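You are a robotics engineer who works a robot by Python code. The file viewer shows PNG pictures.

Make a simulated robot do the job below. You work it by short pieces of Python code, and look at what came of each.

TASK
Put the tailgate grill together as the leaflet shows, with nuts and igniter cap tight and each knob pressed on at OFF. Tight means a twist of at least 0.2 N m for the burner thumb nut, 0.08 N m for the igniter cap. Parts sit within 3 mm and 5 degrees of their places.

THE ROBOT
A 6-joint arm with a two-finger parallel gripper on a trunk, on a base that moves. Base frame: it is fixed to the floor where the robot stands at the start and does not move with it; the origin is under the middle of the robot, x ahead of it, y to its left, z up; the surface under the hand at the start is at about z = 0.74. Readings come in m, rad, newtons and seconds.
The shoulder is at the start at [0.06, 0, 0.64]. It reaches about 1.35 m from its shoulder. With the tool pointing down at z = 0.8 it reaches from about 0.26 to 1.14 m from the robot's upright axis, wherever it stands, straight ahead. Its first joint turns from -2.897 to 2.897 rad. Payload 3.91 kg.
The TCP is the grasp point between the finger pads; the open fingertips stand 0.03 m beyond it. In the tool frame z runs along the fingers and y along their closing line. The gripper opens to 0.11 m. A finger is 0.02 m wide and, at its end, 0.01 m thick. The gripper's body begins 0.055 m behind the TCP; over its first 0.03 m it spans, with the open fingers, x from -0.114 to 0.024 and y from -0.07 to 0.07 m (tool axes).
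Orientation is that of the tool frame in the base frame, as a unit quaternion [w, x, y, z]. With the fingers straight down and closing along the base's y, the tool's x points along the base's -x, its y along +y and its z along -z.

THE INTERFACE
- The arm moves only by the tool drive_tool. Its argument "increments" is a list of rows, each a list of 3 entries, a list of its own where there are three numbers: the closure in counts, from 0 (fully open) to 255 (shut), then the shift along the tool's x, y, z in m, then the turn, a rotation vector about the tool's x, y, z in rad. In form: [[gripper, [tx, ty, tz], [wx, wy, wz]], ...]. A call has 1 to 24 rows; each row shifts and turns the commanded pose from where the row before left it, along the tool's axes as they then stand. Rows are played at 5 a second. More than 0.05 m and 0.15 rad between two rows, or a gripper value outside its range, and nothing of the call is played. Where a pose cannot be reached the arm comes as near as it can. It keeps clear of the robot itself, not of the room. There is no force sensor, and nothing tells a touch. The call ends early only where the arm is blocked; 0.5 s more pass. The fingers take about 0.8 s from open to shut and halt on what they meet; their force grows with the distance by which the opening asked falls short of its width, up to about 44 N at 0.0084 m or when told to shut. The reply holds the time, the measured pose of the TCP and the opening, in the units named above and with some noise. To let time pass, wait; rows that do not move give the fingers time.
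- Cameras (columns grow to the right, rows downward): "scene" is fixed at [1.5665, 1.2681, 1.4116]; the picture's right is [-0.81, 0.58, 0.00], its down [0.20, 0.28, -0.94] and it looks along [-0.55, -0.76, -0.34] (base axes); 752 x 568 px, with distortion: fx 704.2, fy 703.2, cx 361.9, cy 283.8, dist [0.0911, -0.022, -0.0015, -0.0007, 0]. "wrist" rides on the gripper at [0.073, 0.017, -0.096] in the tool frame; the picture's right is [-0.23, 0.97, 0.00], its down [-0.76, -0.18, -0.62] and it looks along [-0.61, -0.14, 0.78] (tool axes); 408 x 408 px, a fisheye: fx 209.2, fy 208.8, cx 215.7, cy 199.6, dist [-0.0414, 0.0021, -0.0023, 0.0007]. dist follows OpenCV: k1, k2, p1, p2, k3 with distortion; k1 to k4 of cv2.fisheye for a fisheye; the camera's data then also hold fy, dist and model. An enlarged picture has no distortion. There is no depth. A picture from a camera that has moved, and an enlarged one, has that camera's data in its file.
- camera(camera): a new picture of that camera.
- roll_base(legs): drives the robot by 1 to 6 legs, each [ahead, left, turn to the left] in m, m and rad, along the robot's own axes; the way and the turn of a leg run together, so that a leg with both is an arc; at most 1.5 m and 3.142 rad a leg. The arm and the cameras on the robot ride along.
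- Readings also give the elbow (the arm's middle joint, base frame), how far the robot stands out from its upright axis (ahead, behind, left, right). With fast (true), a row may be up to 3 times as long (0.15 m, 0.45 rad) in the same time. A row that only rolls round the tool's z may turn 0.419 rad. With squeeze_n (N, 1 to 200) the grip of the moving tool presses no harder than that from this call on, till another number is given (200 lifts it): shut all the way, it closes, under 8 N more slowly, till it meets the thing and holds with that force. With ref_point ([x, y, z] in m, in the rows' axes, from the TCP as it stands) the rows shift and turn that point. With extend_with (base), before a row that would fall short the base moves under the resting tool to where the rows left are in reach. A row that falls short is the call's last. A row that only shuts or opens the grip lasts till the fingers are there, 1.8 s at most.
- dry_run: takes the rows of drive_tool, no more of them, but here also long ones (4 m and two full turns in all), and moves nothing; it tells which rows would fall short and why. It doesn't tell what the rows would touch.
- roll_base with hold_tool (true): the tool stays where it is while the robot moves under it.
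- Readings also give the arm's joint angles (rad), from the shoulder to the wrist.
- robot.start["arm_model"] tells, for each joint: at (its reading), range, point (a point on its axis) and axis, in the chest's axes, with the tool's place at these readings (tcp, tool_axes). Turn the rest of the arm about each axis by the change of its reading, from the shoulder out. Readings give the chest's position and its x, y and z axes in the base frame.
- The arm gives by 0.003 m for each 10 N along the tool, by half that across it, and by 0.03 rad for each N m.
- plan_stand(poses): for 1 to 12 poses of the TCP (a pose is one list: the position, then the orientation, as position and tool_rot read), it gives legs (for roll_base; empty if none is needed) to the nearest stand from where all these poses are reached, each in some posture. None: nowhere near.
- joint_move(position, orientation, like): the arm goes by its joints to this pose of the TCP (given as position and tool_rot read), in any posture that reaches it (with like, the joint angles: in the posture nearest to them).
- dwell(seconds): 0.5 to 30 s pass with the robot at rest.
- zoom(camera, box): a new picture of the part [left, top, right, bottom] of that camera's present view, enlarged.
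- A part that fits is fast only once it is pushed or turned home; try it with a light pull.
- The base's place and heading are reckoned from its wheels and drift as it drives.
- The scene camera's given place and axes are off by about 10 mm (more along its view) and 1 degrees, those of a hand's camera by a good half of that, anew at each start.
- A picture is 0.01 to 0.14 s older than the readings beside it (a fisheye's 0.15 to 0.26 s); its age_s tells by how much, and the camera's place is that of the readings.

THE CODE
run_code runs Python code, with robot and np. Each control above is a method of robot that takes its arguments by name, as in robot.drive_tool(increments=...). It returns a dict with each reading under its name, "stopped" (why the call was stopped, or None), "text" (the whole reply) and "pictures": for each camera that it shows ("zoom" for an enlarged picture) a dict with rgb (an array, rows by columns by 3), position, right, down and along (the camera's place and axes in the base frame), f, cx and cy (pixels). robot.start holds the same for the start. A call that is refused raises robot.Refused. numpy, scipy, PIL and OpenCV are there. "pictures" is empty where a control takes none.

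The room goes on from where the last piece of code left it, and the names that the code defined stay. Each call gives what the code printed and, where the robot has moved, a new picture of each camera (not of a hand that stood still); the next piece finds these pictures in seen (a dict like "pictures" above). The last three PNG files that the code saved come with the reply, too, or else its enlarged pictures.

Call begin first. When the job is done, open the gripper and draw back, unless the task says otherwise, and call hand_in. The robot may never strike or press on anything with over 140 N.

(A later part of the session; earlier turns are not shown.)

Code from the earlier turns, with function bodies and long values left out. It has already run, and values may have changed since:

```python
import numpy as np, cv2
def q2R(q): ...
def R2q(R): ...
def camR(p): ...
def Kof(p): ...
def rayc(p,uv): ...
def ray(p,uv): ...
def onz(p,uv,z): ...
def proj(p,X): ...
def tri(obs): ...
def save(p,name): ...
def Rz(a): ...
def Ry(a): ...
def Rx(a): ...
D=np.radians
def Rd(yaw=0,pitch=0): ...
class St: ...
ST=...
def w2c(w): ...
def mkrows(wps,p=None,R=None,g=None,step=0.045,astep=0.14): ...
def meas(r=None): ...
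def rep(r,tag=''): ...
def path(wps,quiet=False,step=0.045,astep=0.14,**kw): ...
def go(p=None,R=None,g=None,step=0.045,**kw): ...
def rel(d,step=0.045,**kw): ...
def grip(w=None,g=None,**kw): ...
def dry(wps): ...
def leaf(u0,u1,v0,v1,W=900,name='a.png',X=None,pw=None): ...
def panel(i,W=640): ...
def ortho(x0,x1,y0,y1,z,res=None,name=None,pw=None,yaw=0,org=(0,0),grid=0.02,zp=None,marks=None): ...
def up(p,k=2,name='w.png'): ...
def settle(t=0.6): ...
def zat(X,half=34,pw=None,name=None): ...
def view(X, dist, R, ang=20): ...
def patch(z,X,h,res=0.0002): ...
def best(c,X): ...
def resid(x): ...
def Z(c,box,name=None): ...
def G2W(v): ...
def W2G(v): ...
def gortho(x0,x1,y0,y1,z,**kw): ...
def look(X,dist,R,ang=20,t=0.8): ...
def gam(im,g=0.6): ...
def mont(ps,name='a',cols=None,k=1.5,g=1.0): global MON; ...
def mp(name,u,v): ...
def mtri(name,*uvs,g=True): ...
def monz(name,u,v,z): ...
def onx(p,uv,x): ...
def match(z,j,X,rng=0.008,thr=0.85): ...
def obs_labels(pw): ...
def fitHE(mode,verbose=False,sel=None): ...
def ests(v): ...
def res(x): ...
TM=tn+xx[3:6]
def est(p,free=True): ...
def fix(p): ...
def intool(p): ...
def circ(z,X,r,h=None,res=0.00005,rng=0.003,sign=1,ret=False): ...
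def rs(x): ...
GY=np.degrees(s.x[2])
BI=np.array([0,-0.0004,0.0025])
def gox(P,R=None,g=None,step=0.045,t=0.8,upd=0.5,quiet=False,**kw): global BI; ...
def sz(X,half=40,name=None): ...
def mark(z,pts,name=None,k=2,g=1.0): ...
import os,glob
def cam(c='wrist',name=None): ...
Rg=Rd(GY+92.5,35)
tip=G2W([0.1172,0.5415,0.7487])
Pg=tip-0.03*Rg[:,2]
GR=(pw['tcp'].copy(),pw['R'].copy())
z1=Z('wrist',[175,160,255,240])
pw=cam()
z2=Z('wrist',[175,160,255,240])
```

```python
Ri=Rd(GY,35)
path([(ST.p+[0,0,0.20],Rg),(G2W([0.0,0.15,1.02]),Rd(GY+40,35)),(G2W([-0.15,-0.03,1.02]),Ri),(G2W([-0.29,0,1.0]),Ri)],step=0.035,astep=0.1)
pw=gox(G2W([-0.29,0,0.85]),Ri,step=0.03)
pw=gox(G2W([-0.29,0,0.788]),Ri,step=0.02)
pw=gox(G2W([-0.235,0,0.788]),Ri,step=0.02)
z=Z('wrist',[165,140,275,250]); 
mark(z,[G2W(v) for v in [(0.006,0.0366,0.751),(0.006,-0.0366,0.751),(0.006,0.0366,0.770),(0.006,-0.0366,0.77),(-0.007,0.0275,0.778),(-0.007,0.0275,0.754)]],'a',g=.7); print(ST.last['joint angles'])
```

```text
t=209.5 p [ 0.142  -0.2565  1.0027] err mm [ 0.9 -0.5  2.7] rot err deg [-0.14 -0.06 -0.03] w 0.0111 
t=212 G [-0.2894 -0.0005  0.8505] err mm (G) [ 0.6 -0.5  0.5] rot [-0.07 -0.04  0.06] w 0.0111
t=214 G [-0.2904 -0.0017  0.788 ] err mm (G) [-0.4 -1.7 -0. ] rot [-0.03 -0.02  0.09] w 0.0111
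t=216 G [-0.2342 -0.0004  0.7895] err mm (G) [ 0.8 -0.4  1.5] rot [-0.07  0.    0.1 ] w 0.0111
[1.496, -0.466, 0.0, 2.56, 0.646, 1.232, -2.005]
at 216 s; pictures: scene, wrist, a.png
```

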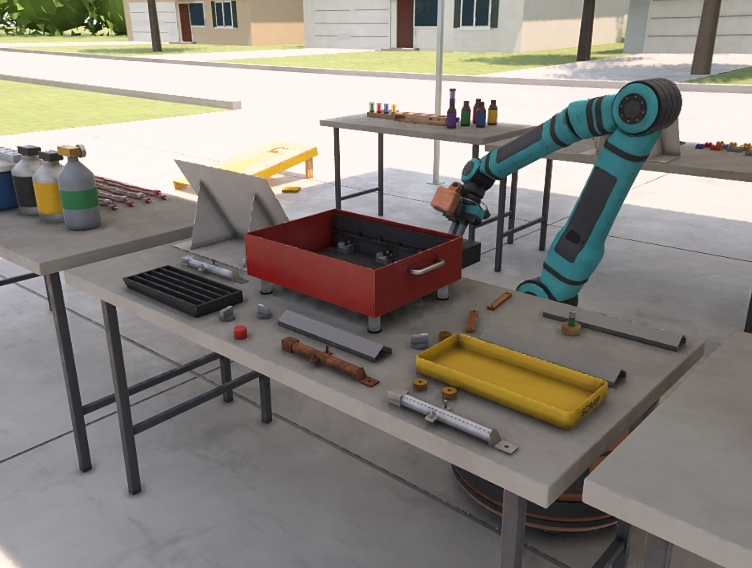

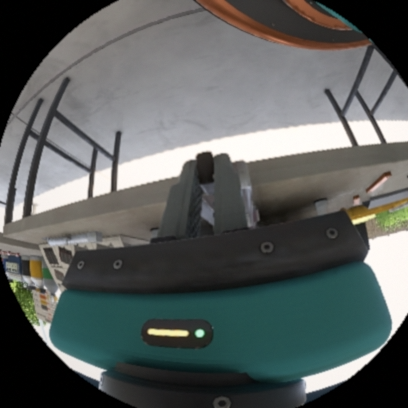

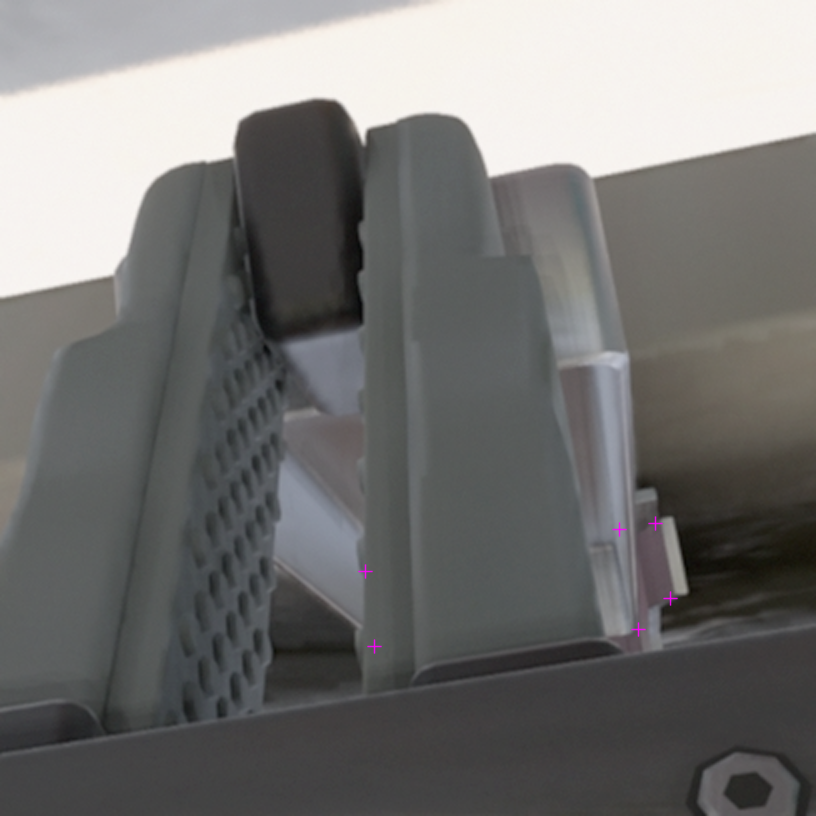

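```python
zs=[]
for xg in (-0.20,-0.15):
    pw=gox(G2W([xg,0.001,0.7872]),Ri,step=0.008,upd=0.2); zs.append(Z('wrist',[165,140,275,250]))
mont(zs,'a',g=.7,k=2)
```

```text
t=218 G [-0.2207 -0.0005  0.7898] err mm (G) [-20.7  -1.5   2.6] rot [-0.05  0.01  0.1 ] w 0.0111
t=221 G [-0.166   0.      0.7889] err mm (G) [-16.   -1.    1.7] rot [-0.06 -0.06  0.1 ] w 0.0111
at 221 s; pictures: scene, wrist, a.png
```

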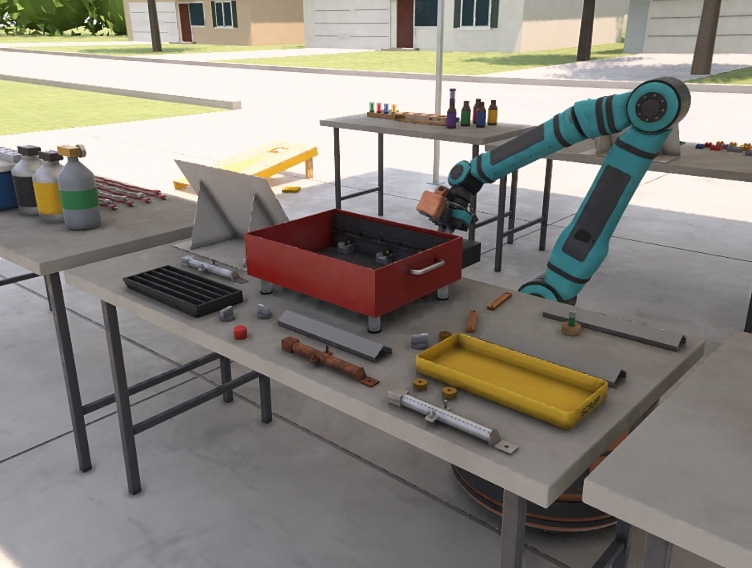

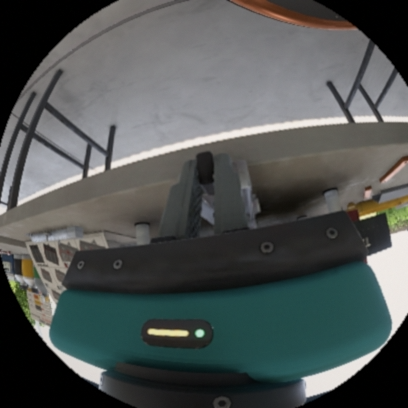

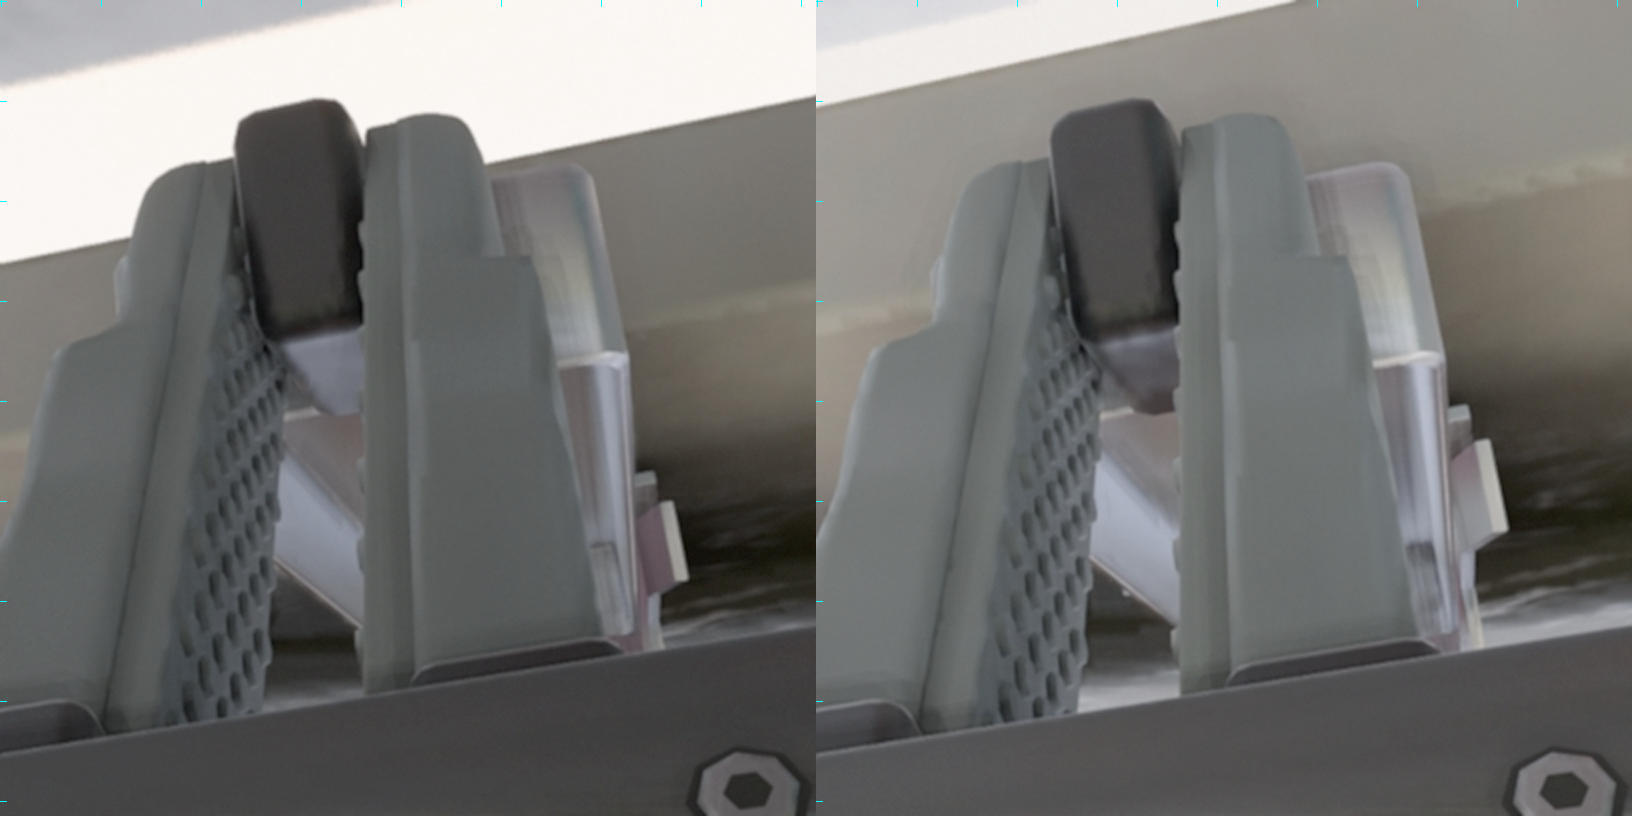

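```python
lib9=r'''
STD=('clock','position','tool_rot','gripper_width','joint angles','elbow','robot x','stands out','chest ')
def odd(r): return [l for l in r['text'].split('\n') if not l.startswith(STD)]
def path(wps,quiet=False,step=0.045,astep=0.14,**kw):
    rows,poses=mkrows(wps,step=step,astep=astep)
    for i in range(0,len(rows),24):
        r=robot.drive_tool(increments=rows[i:i+24],**kw); ST.last=r
        ST.p,ST.R,ST.g=poses[min(i+23,len(rows)-1)]
        o=[l for l in odd(r) if not l.startswith('joints allow')]
        if r['stopped'] or o:
            rep(r,'!!'); print(o); ST.poses=poses[i:i+24]
            if r['stopped'] or any('short' in l for l in o):
                p,R=meas(r); ST.p=p-BI; ST.R=R; raise RuntimeError('stopped')
    if not quiet: rep(r)
    return r
'''
open('lib9.py','w').write(lib9); exec(lib9)
print(W2G(ST.p),BI, ST.last['joint angles'])
BI=np.array([0.0003,-0.0008,0.0028]); pm,Rm=meas(); q=est(cam(),False)[0]; ST.p=q-BI; print(W2G(ST.p))
r=go(G2W([-0.14,0.001,0.7872])-BI,step=0.008); print(r['text'])
```

```text
[-0.1445  0.0024  0.7833] [-0.0081 -0.0035  0.0043] [1.244, -0.473, 0.0, 2.562, 0.696, 1.1, -1.817]
[-0.1662  0.0009  0.7861]
 t=222.0 p [ 0.2872 -0.2222  0.788 ] err mm [ 0.6 -2.   3.6] rot err deg [-0.07 -0.05  0.11] w 0.0111 
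clock: 222.0
position: [0.2872, -0.2222, 0.788]
tool_rot: [0.299, -0.11, 0.947, 0.034]
gripper_width: 0.0111
joint angles: [1.148, -0.464, 0.0, 2.56, 0.712, 1.04, -1.751]
elbow: [-0.0312, 0.2068, 1.1895]
joints allow a turn about the tool's z of: [4.712, -1.222]
robot x, y, heading: [0.0015, -0.0007, 0.004]
stands out: [0.366, 0.305, 0.305, 0.306]
chest position: [0.0604, -0.0015, 0.6384]
chest axes: [[1.0, 0.0, -0.0009], [0.0, 1.0, -0.0003], [0.0009, 0.0003, 1.0]]
at 222 s; pictures: scene, wrist
```

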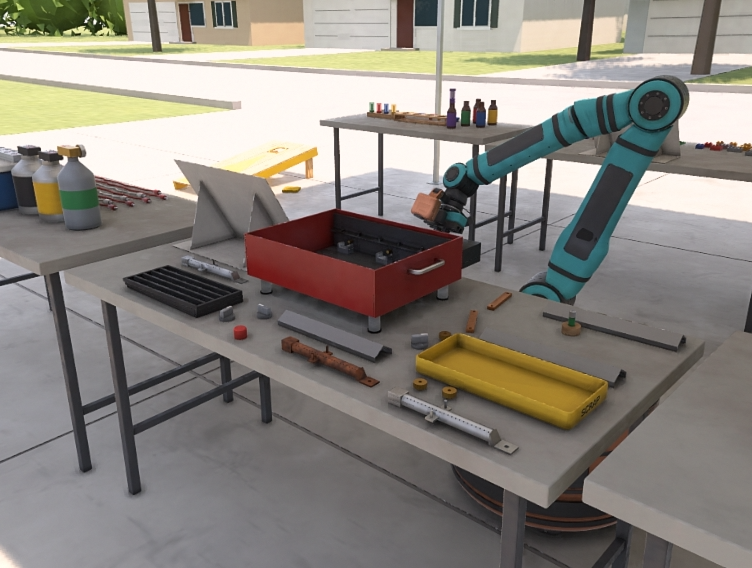

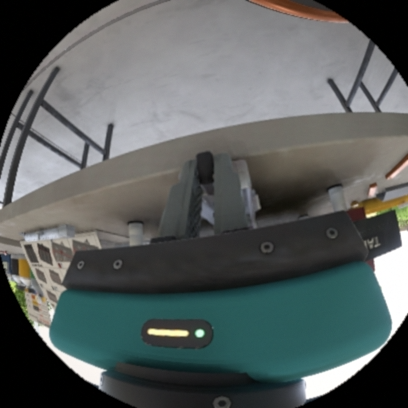

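```python
pw=gox(G2W([-0.10,0.001,0.7868]),Ri,step=0.008,upd=0.2); z1=Z('wrist',[150,120,290,260])
pw=gox(G2W([-0.068,0.001,0.7862]),Ri,step=0.006,upd=0.2); z2=Z('wrist',[150,120,290,260])
mont([z1,z2],'a',g=.7,k=2); sz(G2W([-0.04,0,0.88]),50,'b');
```

```text
t=224 G [-0.0994  0.0006  0.7868] err mm (G) [ 0.6 -0.4 -0. ] rot [-0.08 -0.04  0.05] w 0.0111
t=227 G [-0.0678  0.0014  0.786 ] err mm (G) [ 0.2  0.4 -0.2] rot [-0.09  0.    0.08] w 0.0111
at 227 s; pictures: scene, wrist, a.png, b.png
```

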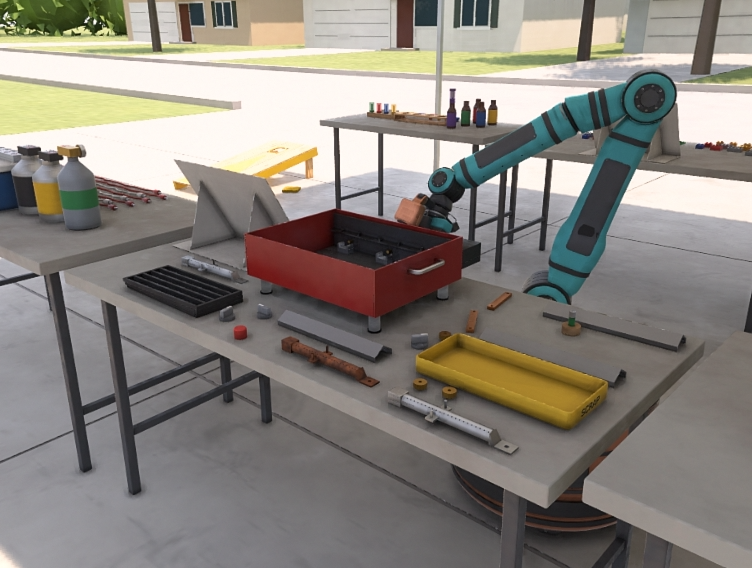

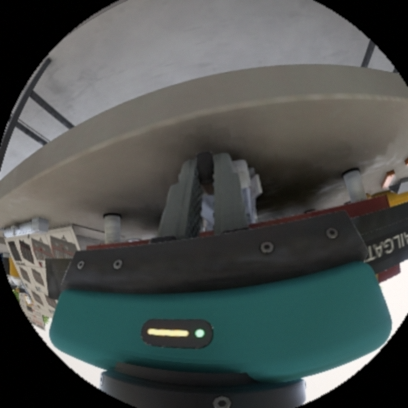

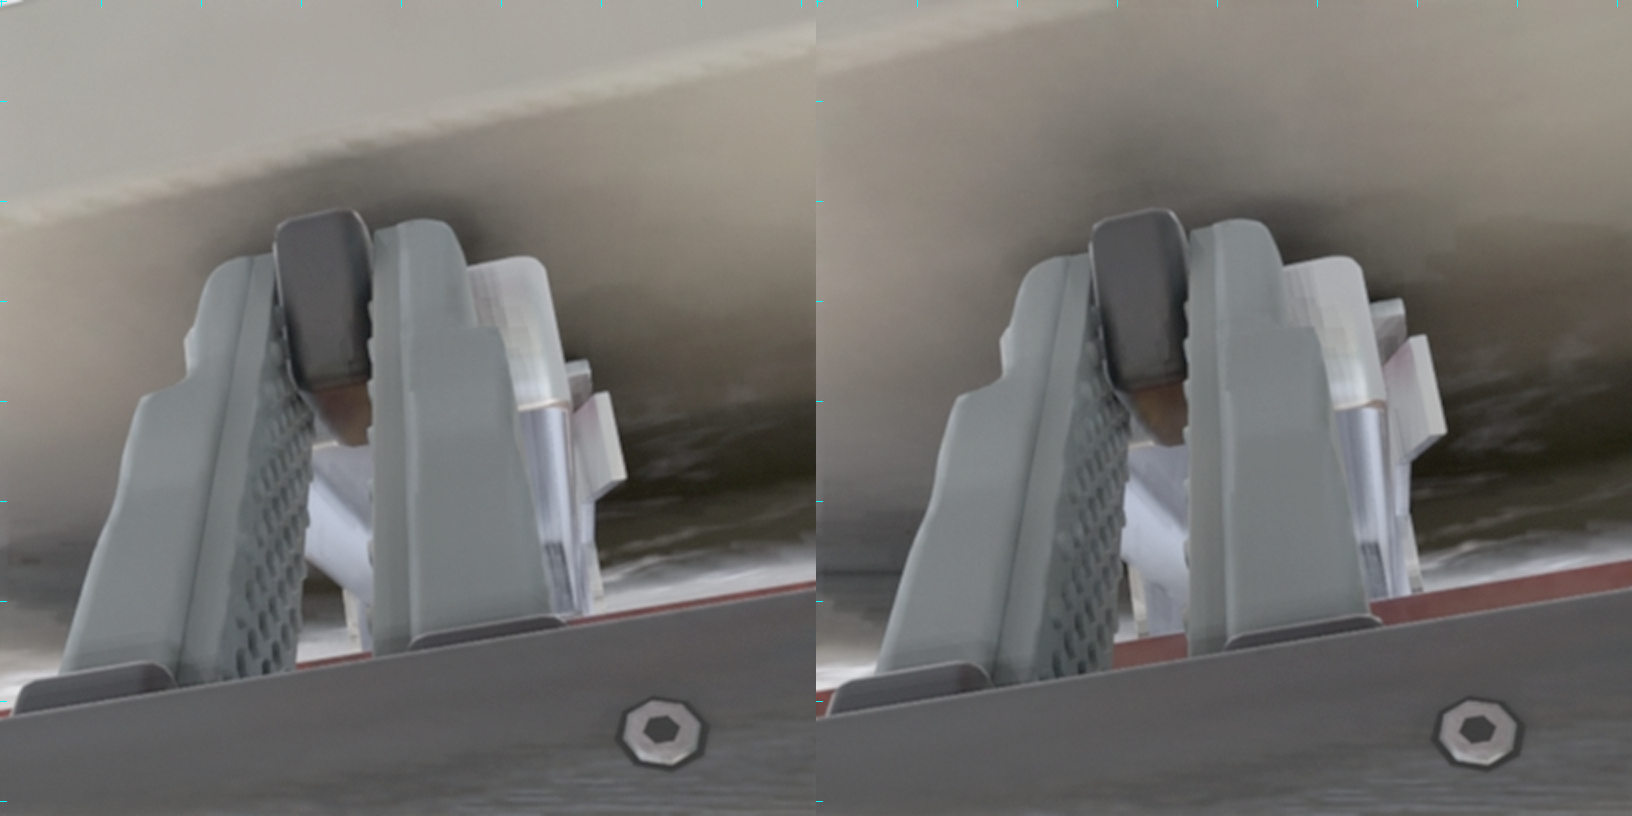

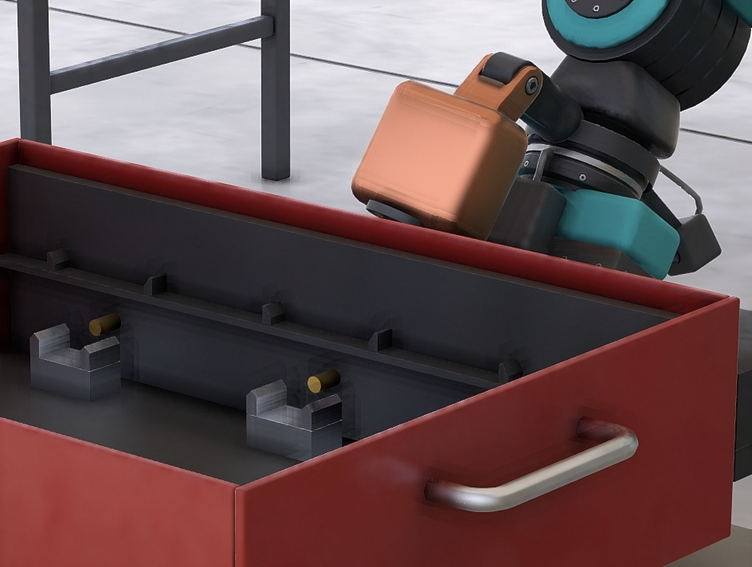

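```python
go(G2W([-0.068,0.001,0.7852])-BI,quiet=True); grip(0.03); settle()
go(ST.p+Rz(D(GY))@[-0.045,0,0.01],step=0.015,quiet=True); settle(); pw=cam(); z1=Z('wrist',[150,120,290,260])
Rp=Rd(GY,45)
grip(g=255,quiet=True)
pw=gox(G2W([-0.105,0.001,0.781]),Rp,step=0.01); z2=Z('wrist',[150,100,290,240])
mont([z1,z2],'a',g=.7,k=2); print(ST.last['joint angles'])
```

```text
t=228.2 p [ 0.3568 -0.2041  0.7851] err mm [ 0.2 -0.3  2.7] rot err deg [-0.04 -0.02 -0.01] w 0.0299 
!! t=232.8 p [ 0.3178 -0.2156  0.7901] err mm [-2.8 -3.4 11.9] rot err deg [-1.04  5.6   0.15] w 0.0000 
['out of reach, approached as far as the arm can: row 2 (row 2: joint 3 at its end (1 is at the shoulder); short by 0.008 m and 0.07 rad)']
Traceback (most recent call last):
  File "code40", line 5, in <module>
    pw=gox(G2W([-0.105,0.001,0.781]),Rp,step=0.01); z2=Z('wrist',[150,100,290,240])
RuntimeError: stopped
at 233 s; pictures: scene, wrist, 534_zoom.png
```

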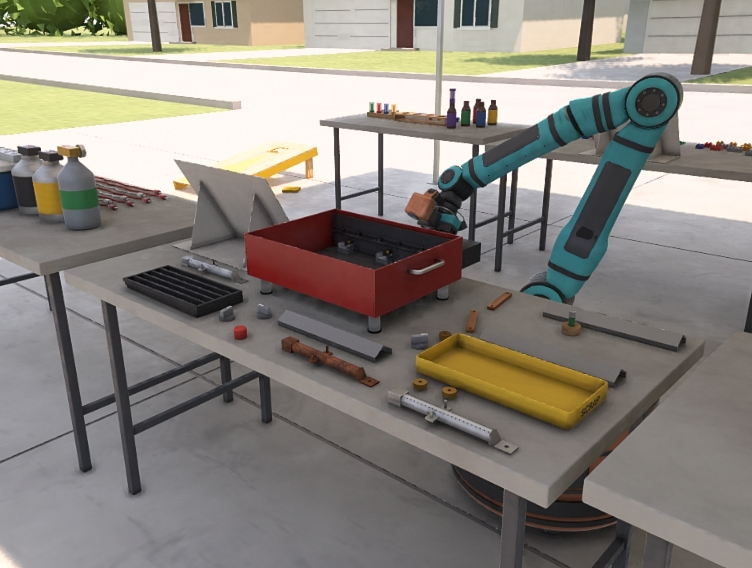

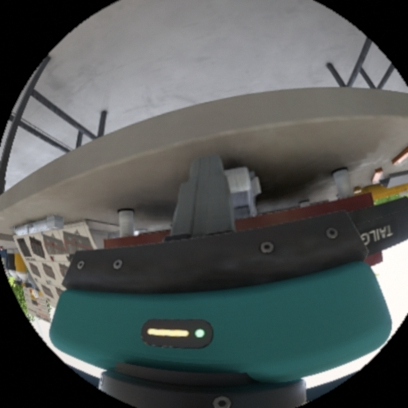

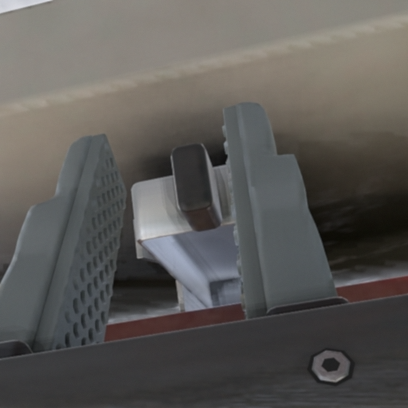

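```python
Rp=Rd(GY,33)
pw=gox(G2W([-0.108,0.001,0.790]),Rp,step=0.01,upd=0)
pw=gox(G2W([-0.100,0.001,0.787]),Rp,step=0.01,upd=0); Z('wrist',[150,100,290,240],'a'); print(ST.last['joint angles'])
```

```text
t=235 G [-0.1079 -0.0002  0.79  ] err mm (G) [ 0.1 -1.2  0. ] rot [ 0.04 -0.02  0.1 ] w 0.0000
t=236 G [-0.1007 -0.0007  0.7865] err mm (G) [-0.7 -1.7 -0.5] rot [0.01 0.02 0.06] w 0.0000
[0.991, -0.44, 0.0, 2.539, 0.682, 0.948, -1.604]
at 236 s; pictures: scene, wrist, a.png
```

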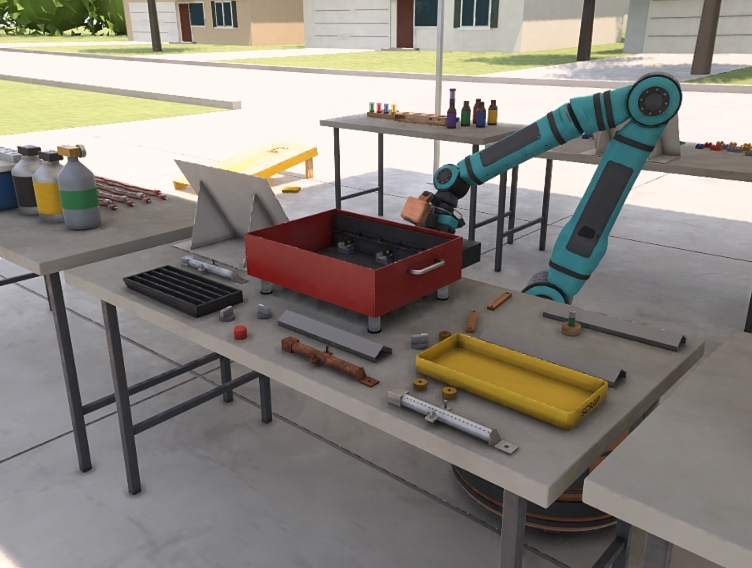

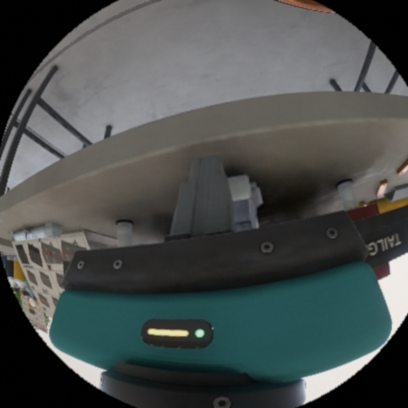

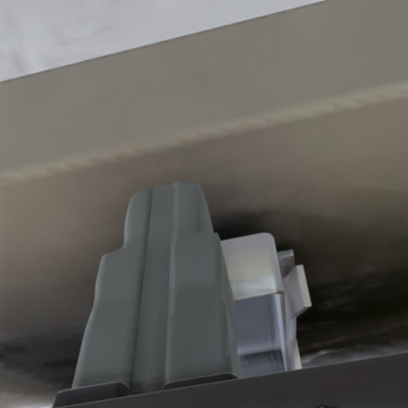

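```python
zs=[]
for xg in (-0.091,-0.084,-0.080,-0.078,-0.076):
    pw=gox(G2W([xg,0.0015,0.787]),Rp,step=0.003,upd=0); zs.append(Z('wrist',[210,150,278,218]))
mont(zs,'a',cols=3,k=1.3,g=.7)
```

```text
t=238 G [-0.0909  0.0003  0.788 ] err mm (G) [ 0.1 -1.2  1. ] rot [0.03 0.04 0.07] w 0.0000
t=240 G [-0.0841  0.0001  0.7877] err mm (G) [-0.1 -1.4  0.7] rot [-0.    0.02  0.04] w 0.0000
t=242 G [-0.0795  0.0012  0.7874] err mm (G) [ 0.5 -0.3  0.4] rot [0.01 0.01 0.09] w 0.0000
t=243 G [-0.078   0.0016  0.7876] err mm (G) [-0.   0.1  0.6] rot [-0.    0.23 -0.03] w 0.0000
t=245 G [-0.0794  0.0018  0.7887] err mm (G) [-3.4  0.3  1.7] rot [ 0.03  0.35 -0.05] w 0.0000
at 245 s; pictures: scene, wrist, a.png
```

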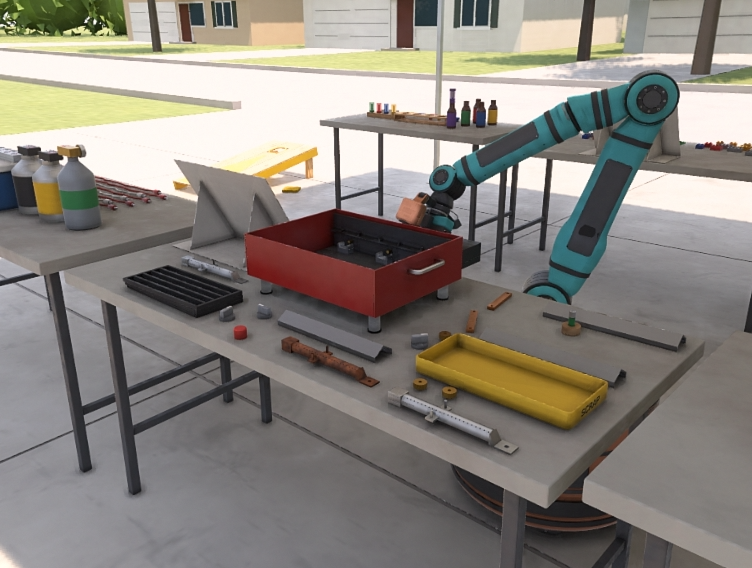

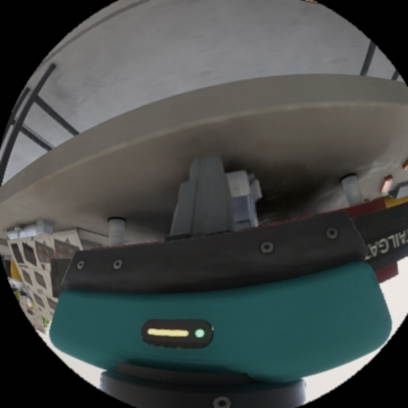

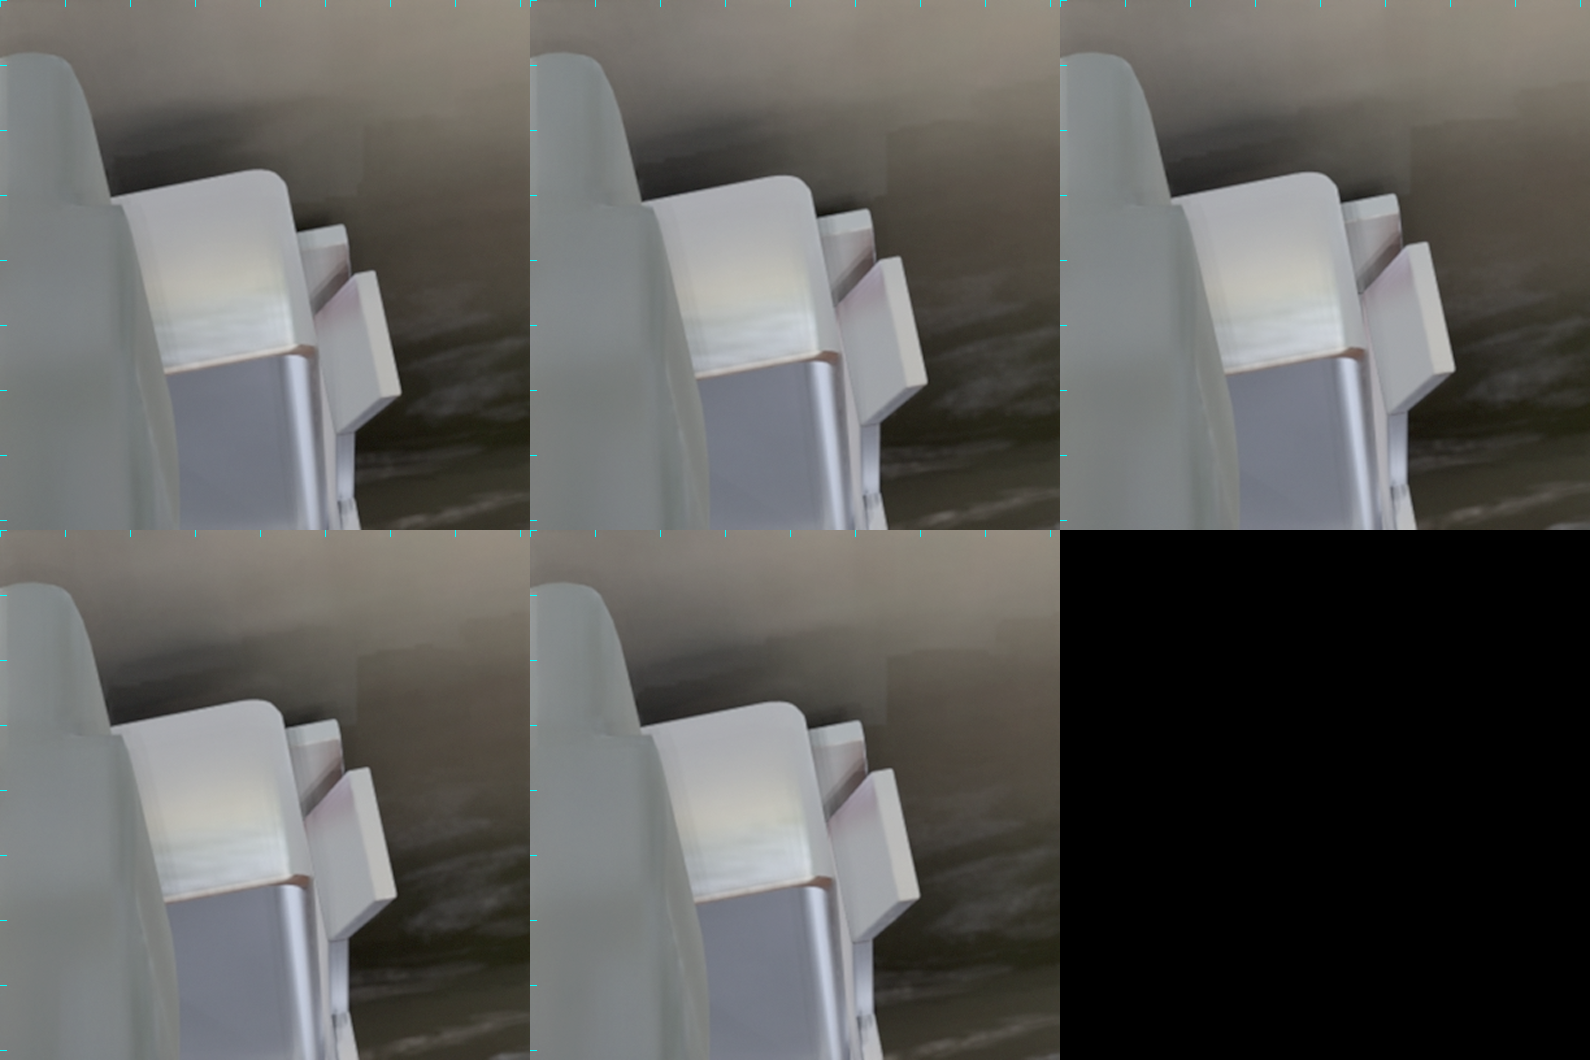

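```python
go(ST.p+Rz(D(GY))@[-0.04,0,0.01],step=0.015,quiet=True); grip(g=0,quiet=True); settle(); Z('wrist',[150,100,290,240],'c')
path([(G2W([-0.13,0,0.98]),Rd(GY,25)),(G2W([0.1,0.05,1.05]),Rd(GY,0))],quiet=True)
K=G2W([0.365,0.205,0.895]); zs=[]
for P,R in [(G2W([0.30,0.12,1.0]),Rd(GY,0)),(G2W([0.36,0.16,1.0]),Rd(GY+90,0)),(G2W([0.42,0.25,1.0]),Rd(GY+20,0)),(G2W([0.33,0.25,1.0]),Rd(GY-50,0))]:
    pw=gox(P,R); zs.append(zat(K,45,pw))
mont(zs,'a',g=.7)
```

```text
t=253 G [0.299  0.1202 1.0011] err mm (G) [-1.   0.2  1.1] rot [-0.06  0.06 -0.04] w 0.1102
t=256 G [0.3597 0.1604 1.0007] err mm (G) [-0.3  0.4  0.7] rot [-0.16  0.17  0.14] w 0.1102
t=260 G [0.4196 0.2503 1.0005] err mm (G) [-0.4  0.3  0.5] rot [0.09 0.03 0.08] w 0.1102
t=263 G [0.3293 0.2495 1.0013] err mm (G) [-0.7 -0.5  1.3] rot [ 0.23 -0.03  0.3 ] w 0.1102
at 263 s; pictures: scene, wrist, c.png, a.png
```

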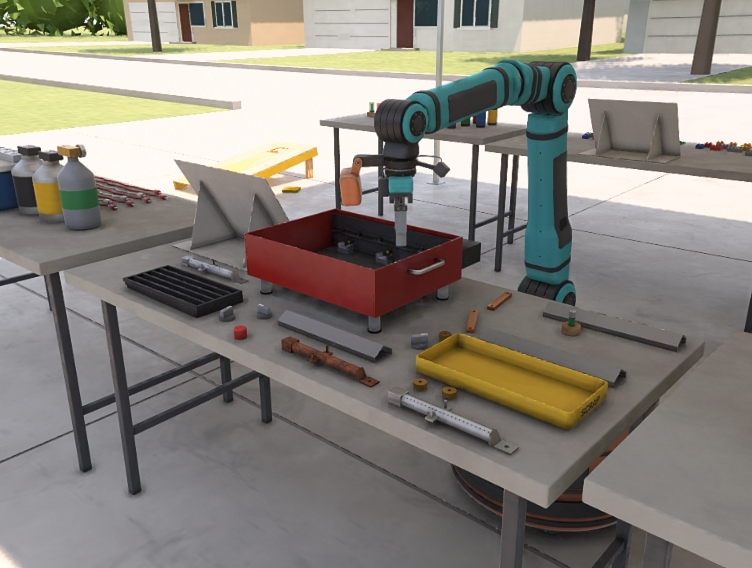

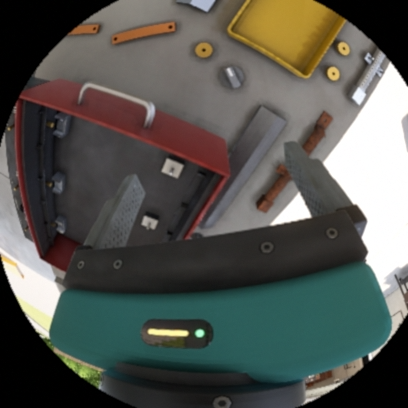

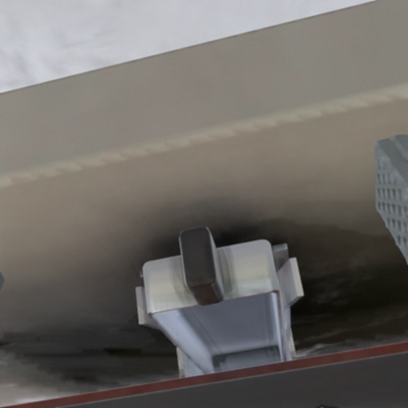

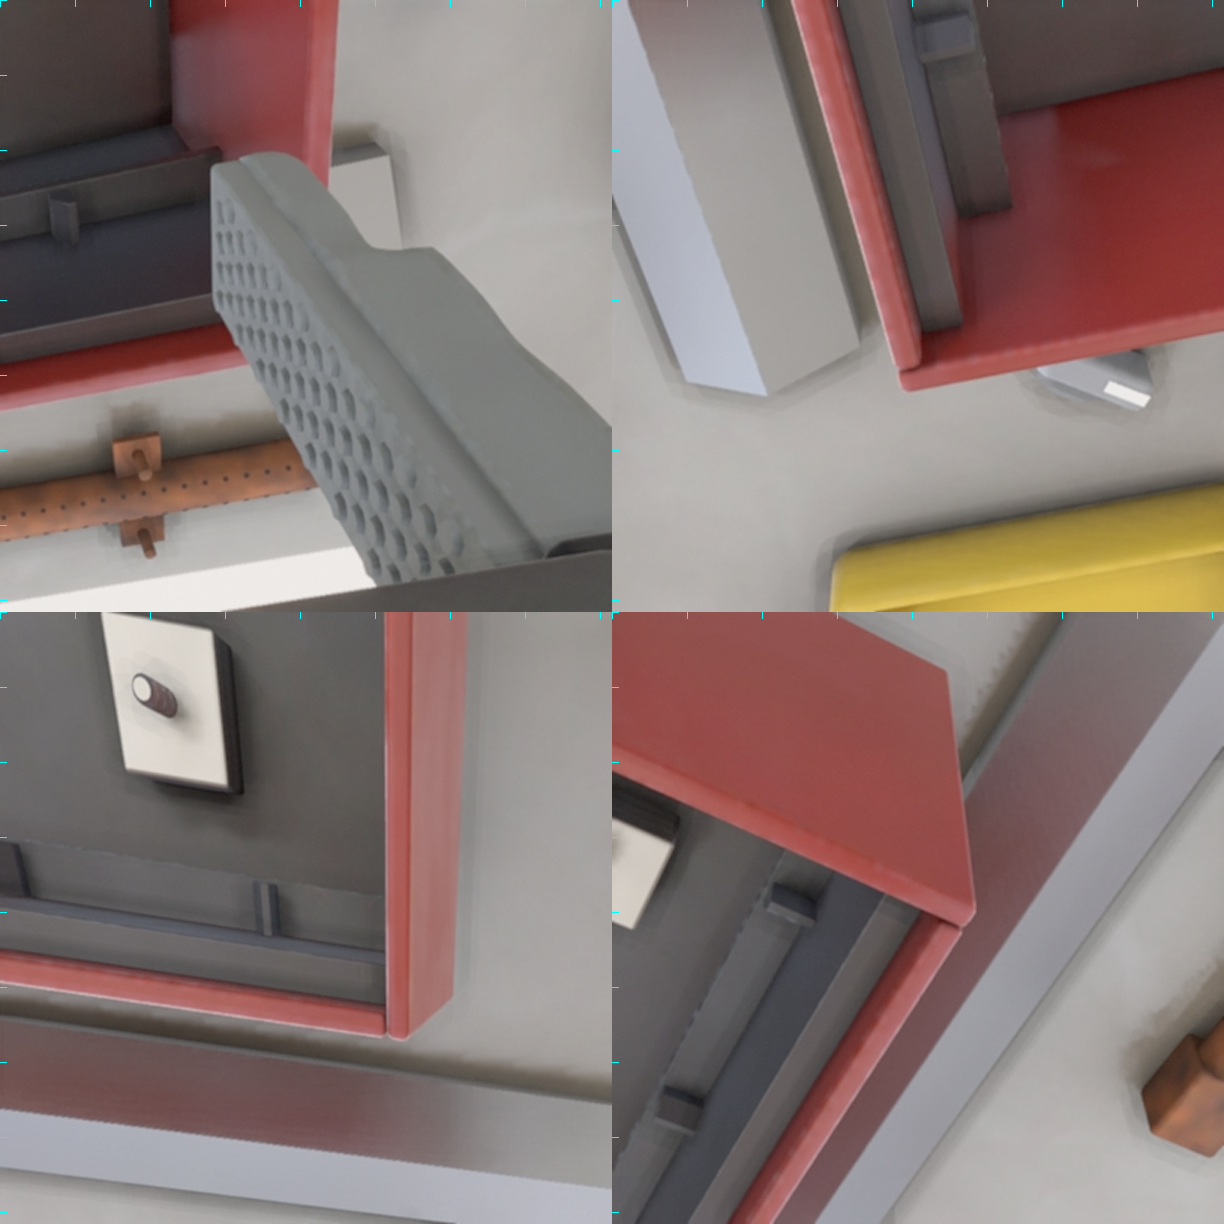

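```python
print('rim outer corner'); mtri('a',(905,389),(406,1038),(974,915))
print('rim joint outer'); mtri('a',(901,371),(385,1035),(961,930))
print('rim joint inner'); mtri('a',(920,364),(385,1012),)
print('upper ledge inner end'); mtri('a',(962,324),(385,964))
print('lower ledge inner end'); mtri('a',(219,148),(1011,207),(385,895))
print('lower ledge outer end'); mtri('a',(958,217),(385,953))
print('peg top inner'); mtri('a',(62,203),(970,47),(264,884),(769,906))
print('floor corner'); mtri('a',(173,123),(995,117))
print('box bottom outer corner'); mtri('a',(453,995),(946,672))
# ledge lines in the views
for nm,z,uvs in [('upper',0.8885,[(100,316)]),]:
    for uv in uvs: monz('a',*uv,z)
```

```text
rim outer corner
W [0.7355 0.1041 0.8998] G [0.3707 0.2158 0.8998] [0.8, 0.9, 1.1]
rim joint outer
W [0.7363 0.1    0.8998] G [0.3705 0.2116 0.8998] [0.7, 0.3, 0.7]
rim joint inner
W [0.7323 0.0991 0.898 ] G [0.3664 0.2117 0.898 ] [0.1, 0.1]
upper ledge inner end
W [0.7246 0.0959 0.8893] G [0.3581 0.2103 0.8893] [0.1, 0.1]
lower ledge inner end
W [0.7123 0.0897 0.8518] G [0.3448 0.2071 0.8518] [3.8, 1.7, 3.0]
lower ledge outer end
W [0.725  0.0906 0.8566] G [0.3574 0.205  0.8566] [0.3, 0.3]
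peg top inner
W [0.7229 0.0574 0.8519] G [0.3478 0.1732 0.8519] [1.2, 0.8, 0.8, 0.8]
floor corner
W [0.7157 0.0889 0.8145] G [0.3479 0.2055 0.8145] [2.2, 2.2]
box bottom outer corner
W [0.734  0.1057 0.7969] G [0.3695 0.2177 0.7969] [0.2, 0.2]
W [0.7326 0.0599 0.8885] G [0.3578 0.1733 0.8885]
at 263 s; pictures: none, as the robot has not moved
```

```python
A=G2W([0.55,0.53,0.755]); BA=[]
go(G2W([0.45,0.45,1.0]),Rd(GY,0),quiet=True)
for P,R in [(G2W([0.57,0.53,0.90]),Rd(GY,0)),(G2W([0.55,0.60,0.90]),Rd(GY+90,0))]:
    pw=gox(P,R)
    for yy in (0.43,0.52,0.645): BA.append(zat(G2W([0.548,yy,0.755]),36,pw))
mont(BA,'a',cols=3,k=1.3); sz(A,60,'b');
```

```text
t=268 G [0.5696 0.5303 0.9009] err mm (G) [-0.4  0.3  0.9] rot [ 0.1  -0.01  0.2 ] w 0.1102
t=272 G [0.5503 0.6    0.9012] err mm (G) [0.3 0.  1.2] rot [ 0.13  0.29 -0.06] w 0.1102
at 272 s; pictures: scene, wrist, a.png, b.png
```

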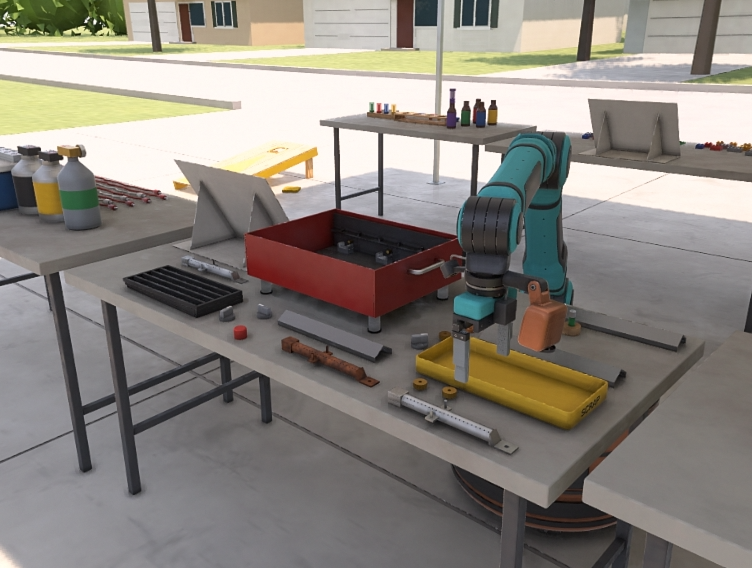

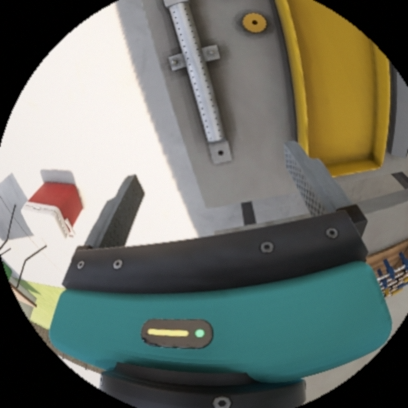

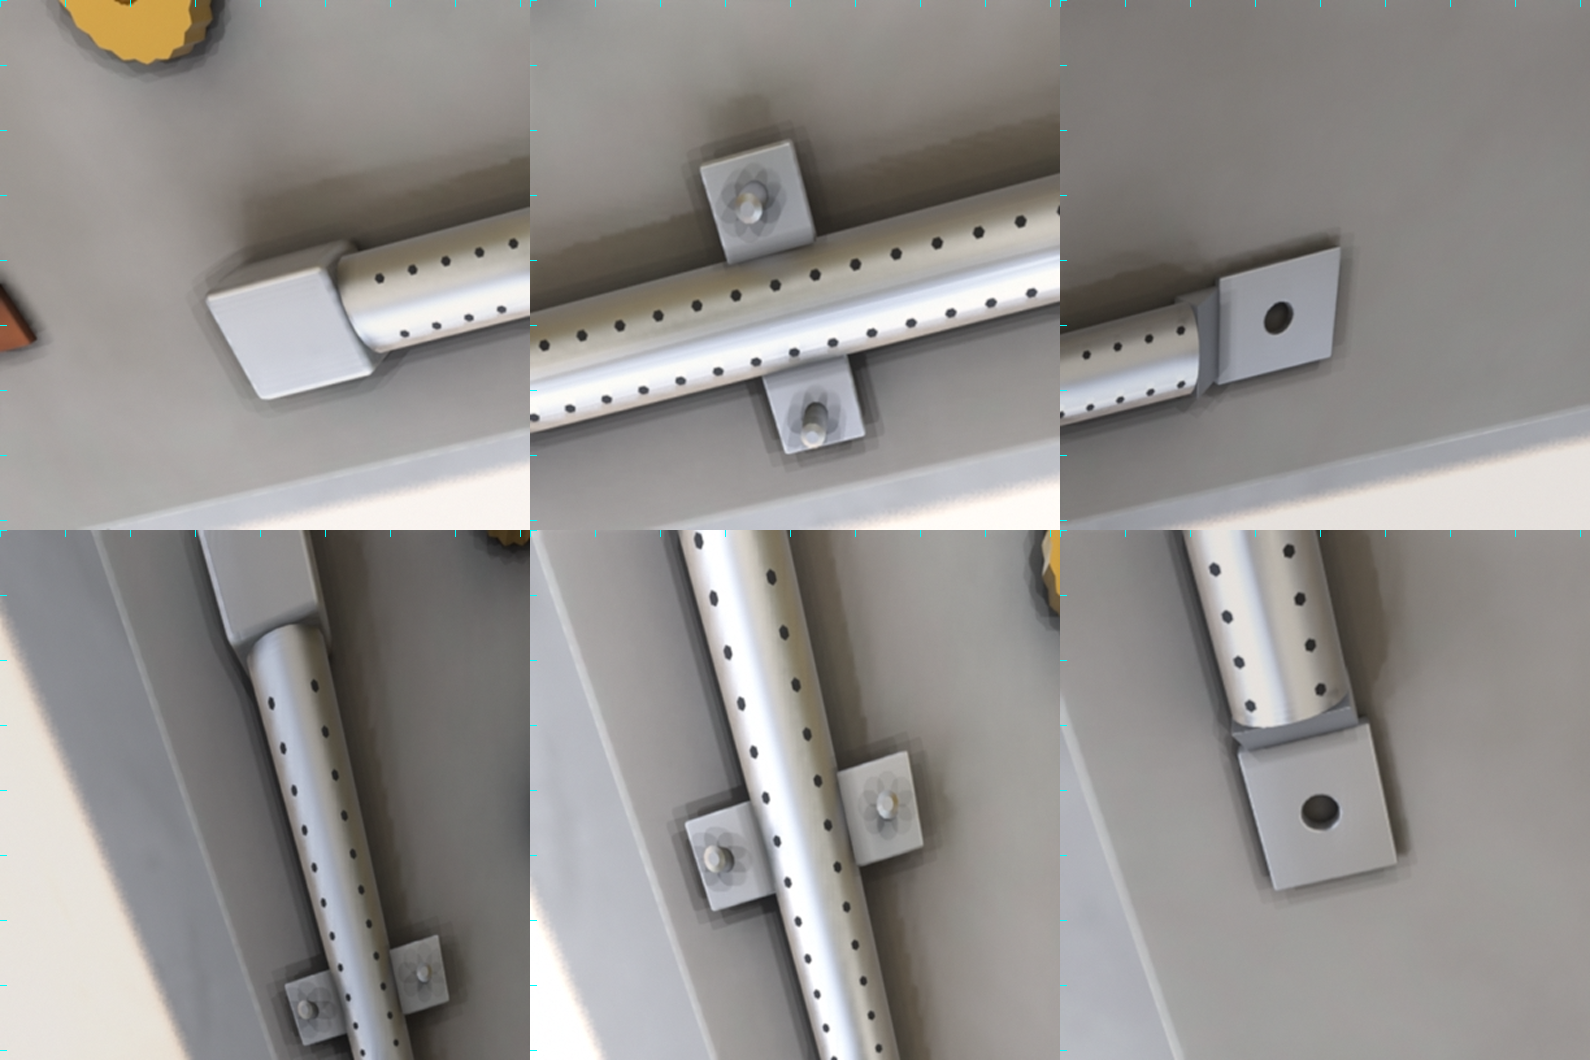

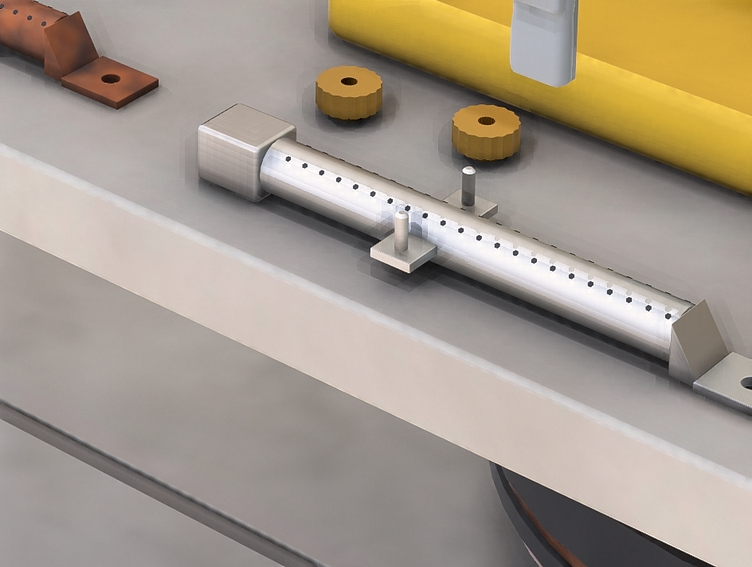

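```python
print('hole'); hA=mtri('a',(1278,317),(1320,812))
print('tab corners'); mtri('a',(1340,247),(1397,861)); mtri('a',(1331,356),(1275,890)); mtri('a',(1220,279),(1367,722))
print('pins'); p1=mtri('a',(750,208),(885,806)); p2=mtri('a',(813,437),(715,859))
print('bracket'); mtri('a',(701,167),(907,751)); mtri('a',(792,141),(923,846)); mtri('a',(786,454),(686,821)); mtri('a',(864,436),(713,910))
print('block top rear'); mtri('a',(322,268),(320,603)); mtri('a',(373,373),(232,641))
print('block front'); monz('a',208,297,0.7635); monz('a',264,399,0.7635)
print('tube hole'); mtri('a',(1181,330),(1320,689)); mtri('a',(1181,385),(1251,706))
```

```text
hole
W [0.81   0.5695 0.7398] G [0.5488 0.6521 0.7398] [0.1, 0.1]
tab corners
W [0.794  0.5806 0.7401] G [0.5358 0.6665 0.7401] [0.2, 0.2]
W [0.8192 0.5871 0.7402] G [0.5617 0.6672 0.7402] [0.1, 0.1]
W [0.8014 0.5509 0.7398] G [0.5362 0.6359 0.7398] [0.1, 0.1]
pins
W [0.822  0.4318 0.7632] G [0.5292 0.5153 0.7632] [0.1, 0.1]
W [0.8618 0.4418 0.7692] G [0.5703 0.516  0.7692] [0.1, 0.1]
bracket
W [0.8169 0.4217 0.7525] G [0.522  0.5066 0.7525] [0.0, 0.0]
W [0.8127 0.4389 0.7504] G [0.5219 0.5243 0.7504] [0.1, 0.1]
W [0.8705 0.4347 0.7546] G [0.5771 0.5071 0.7546] [0.2, 0.2]
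W [0.8663 0.4518 0.7551] G [0.577  0.5247 0.7551] [0.1, 0.1]
block top rear
W [0.8472 0.3622 0.7654] G [0.538  0.4418 0.7654] [0.3, 0.3]
W [0.8708 0.3676 0.7644] G [0.5622 0.4417 0.7644] [0.3, 0.3]
block front
W [0.8542 0.3346 0.7635] G [0.5385 0.4133 0.7635]
W [0.8777 0.3401 0.7635] G [0.5627 0.4133 0.7635]
tube hole
W [0.8112 0.5374 0.7578] G [0.5427 0.6206 0.7578] [0.1, 0.1]
W [0.8234 0.5395 0.7605] G [0.5551 0.6198 0.7605] [0.1, 0.1]
at 272 s; pictures: none, as the robot has not moved
```

```python
Ra=Rd(GY-90,0)
path([(G2W([0.55,0.58,0.92]),Rd(GY,0))],quiet=True)
pw=gox(G2W([0.55,0.60,0.90]),Ra)
BA=BA[:6]
for yy in (0.43,0.52,0.645): BA.append(zat(G2W([0.548,yy,0.755]),36,pw))
mont(BA,'a',cols=3,k=1.3); mont(BA[6:],'b',cols=3,k=1.3); os.remove('a.png')
T_=intool(pw)
for uv in [(75,250),(346,210),(64,285),(366,253)]:
    d=ray(T_,uv)[0]; print([ (TM+d*(x-TM[0])/d[0]).round(4) for x in (0.024,0.018)])
```

```text
t=279 G [0.5489 0.5999 0.9001] err mm (G) [-1.1 -0.1  0.1] rot [0.02 0.32 0.26] w 0.1102
[array([ 0.024 , -0.0541, -0.0564]), array([ 0.018 , -0.0634, -0.0509])]
[array([ 0.024 ,  0.0547, -0.0568]), array([ 0.018 ,  0.0589, -0.0512])]
[array([ 0.024 , -0.051 , -0.0752]), array([ 0.018, -0.06 , -0.072])]
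[array([ 0.024 ,  0.0533, -0.075 ]), array([ 0.018 ,  0.0573, -0.0717])]
at 279 s; pictures: scene, wrist, b.png
```

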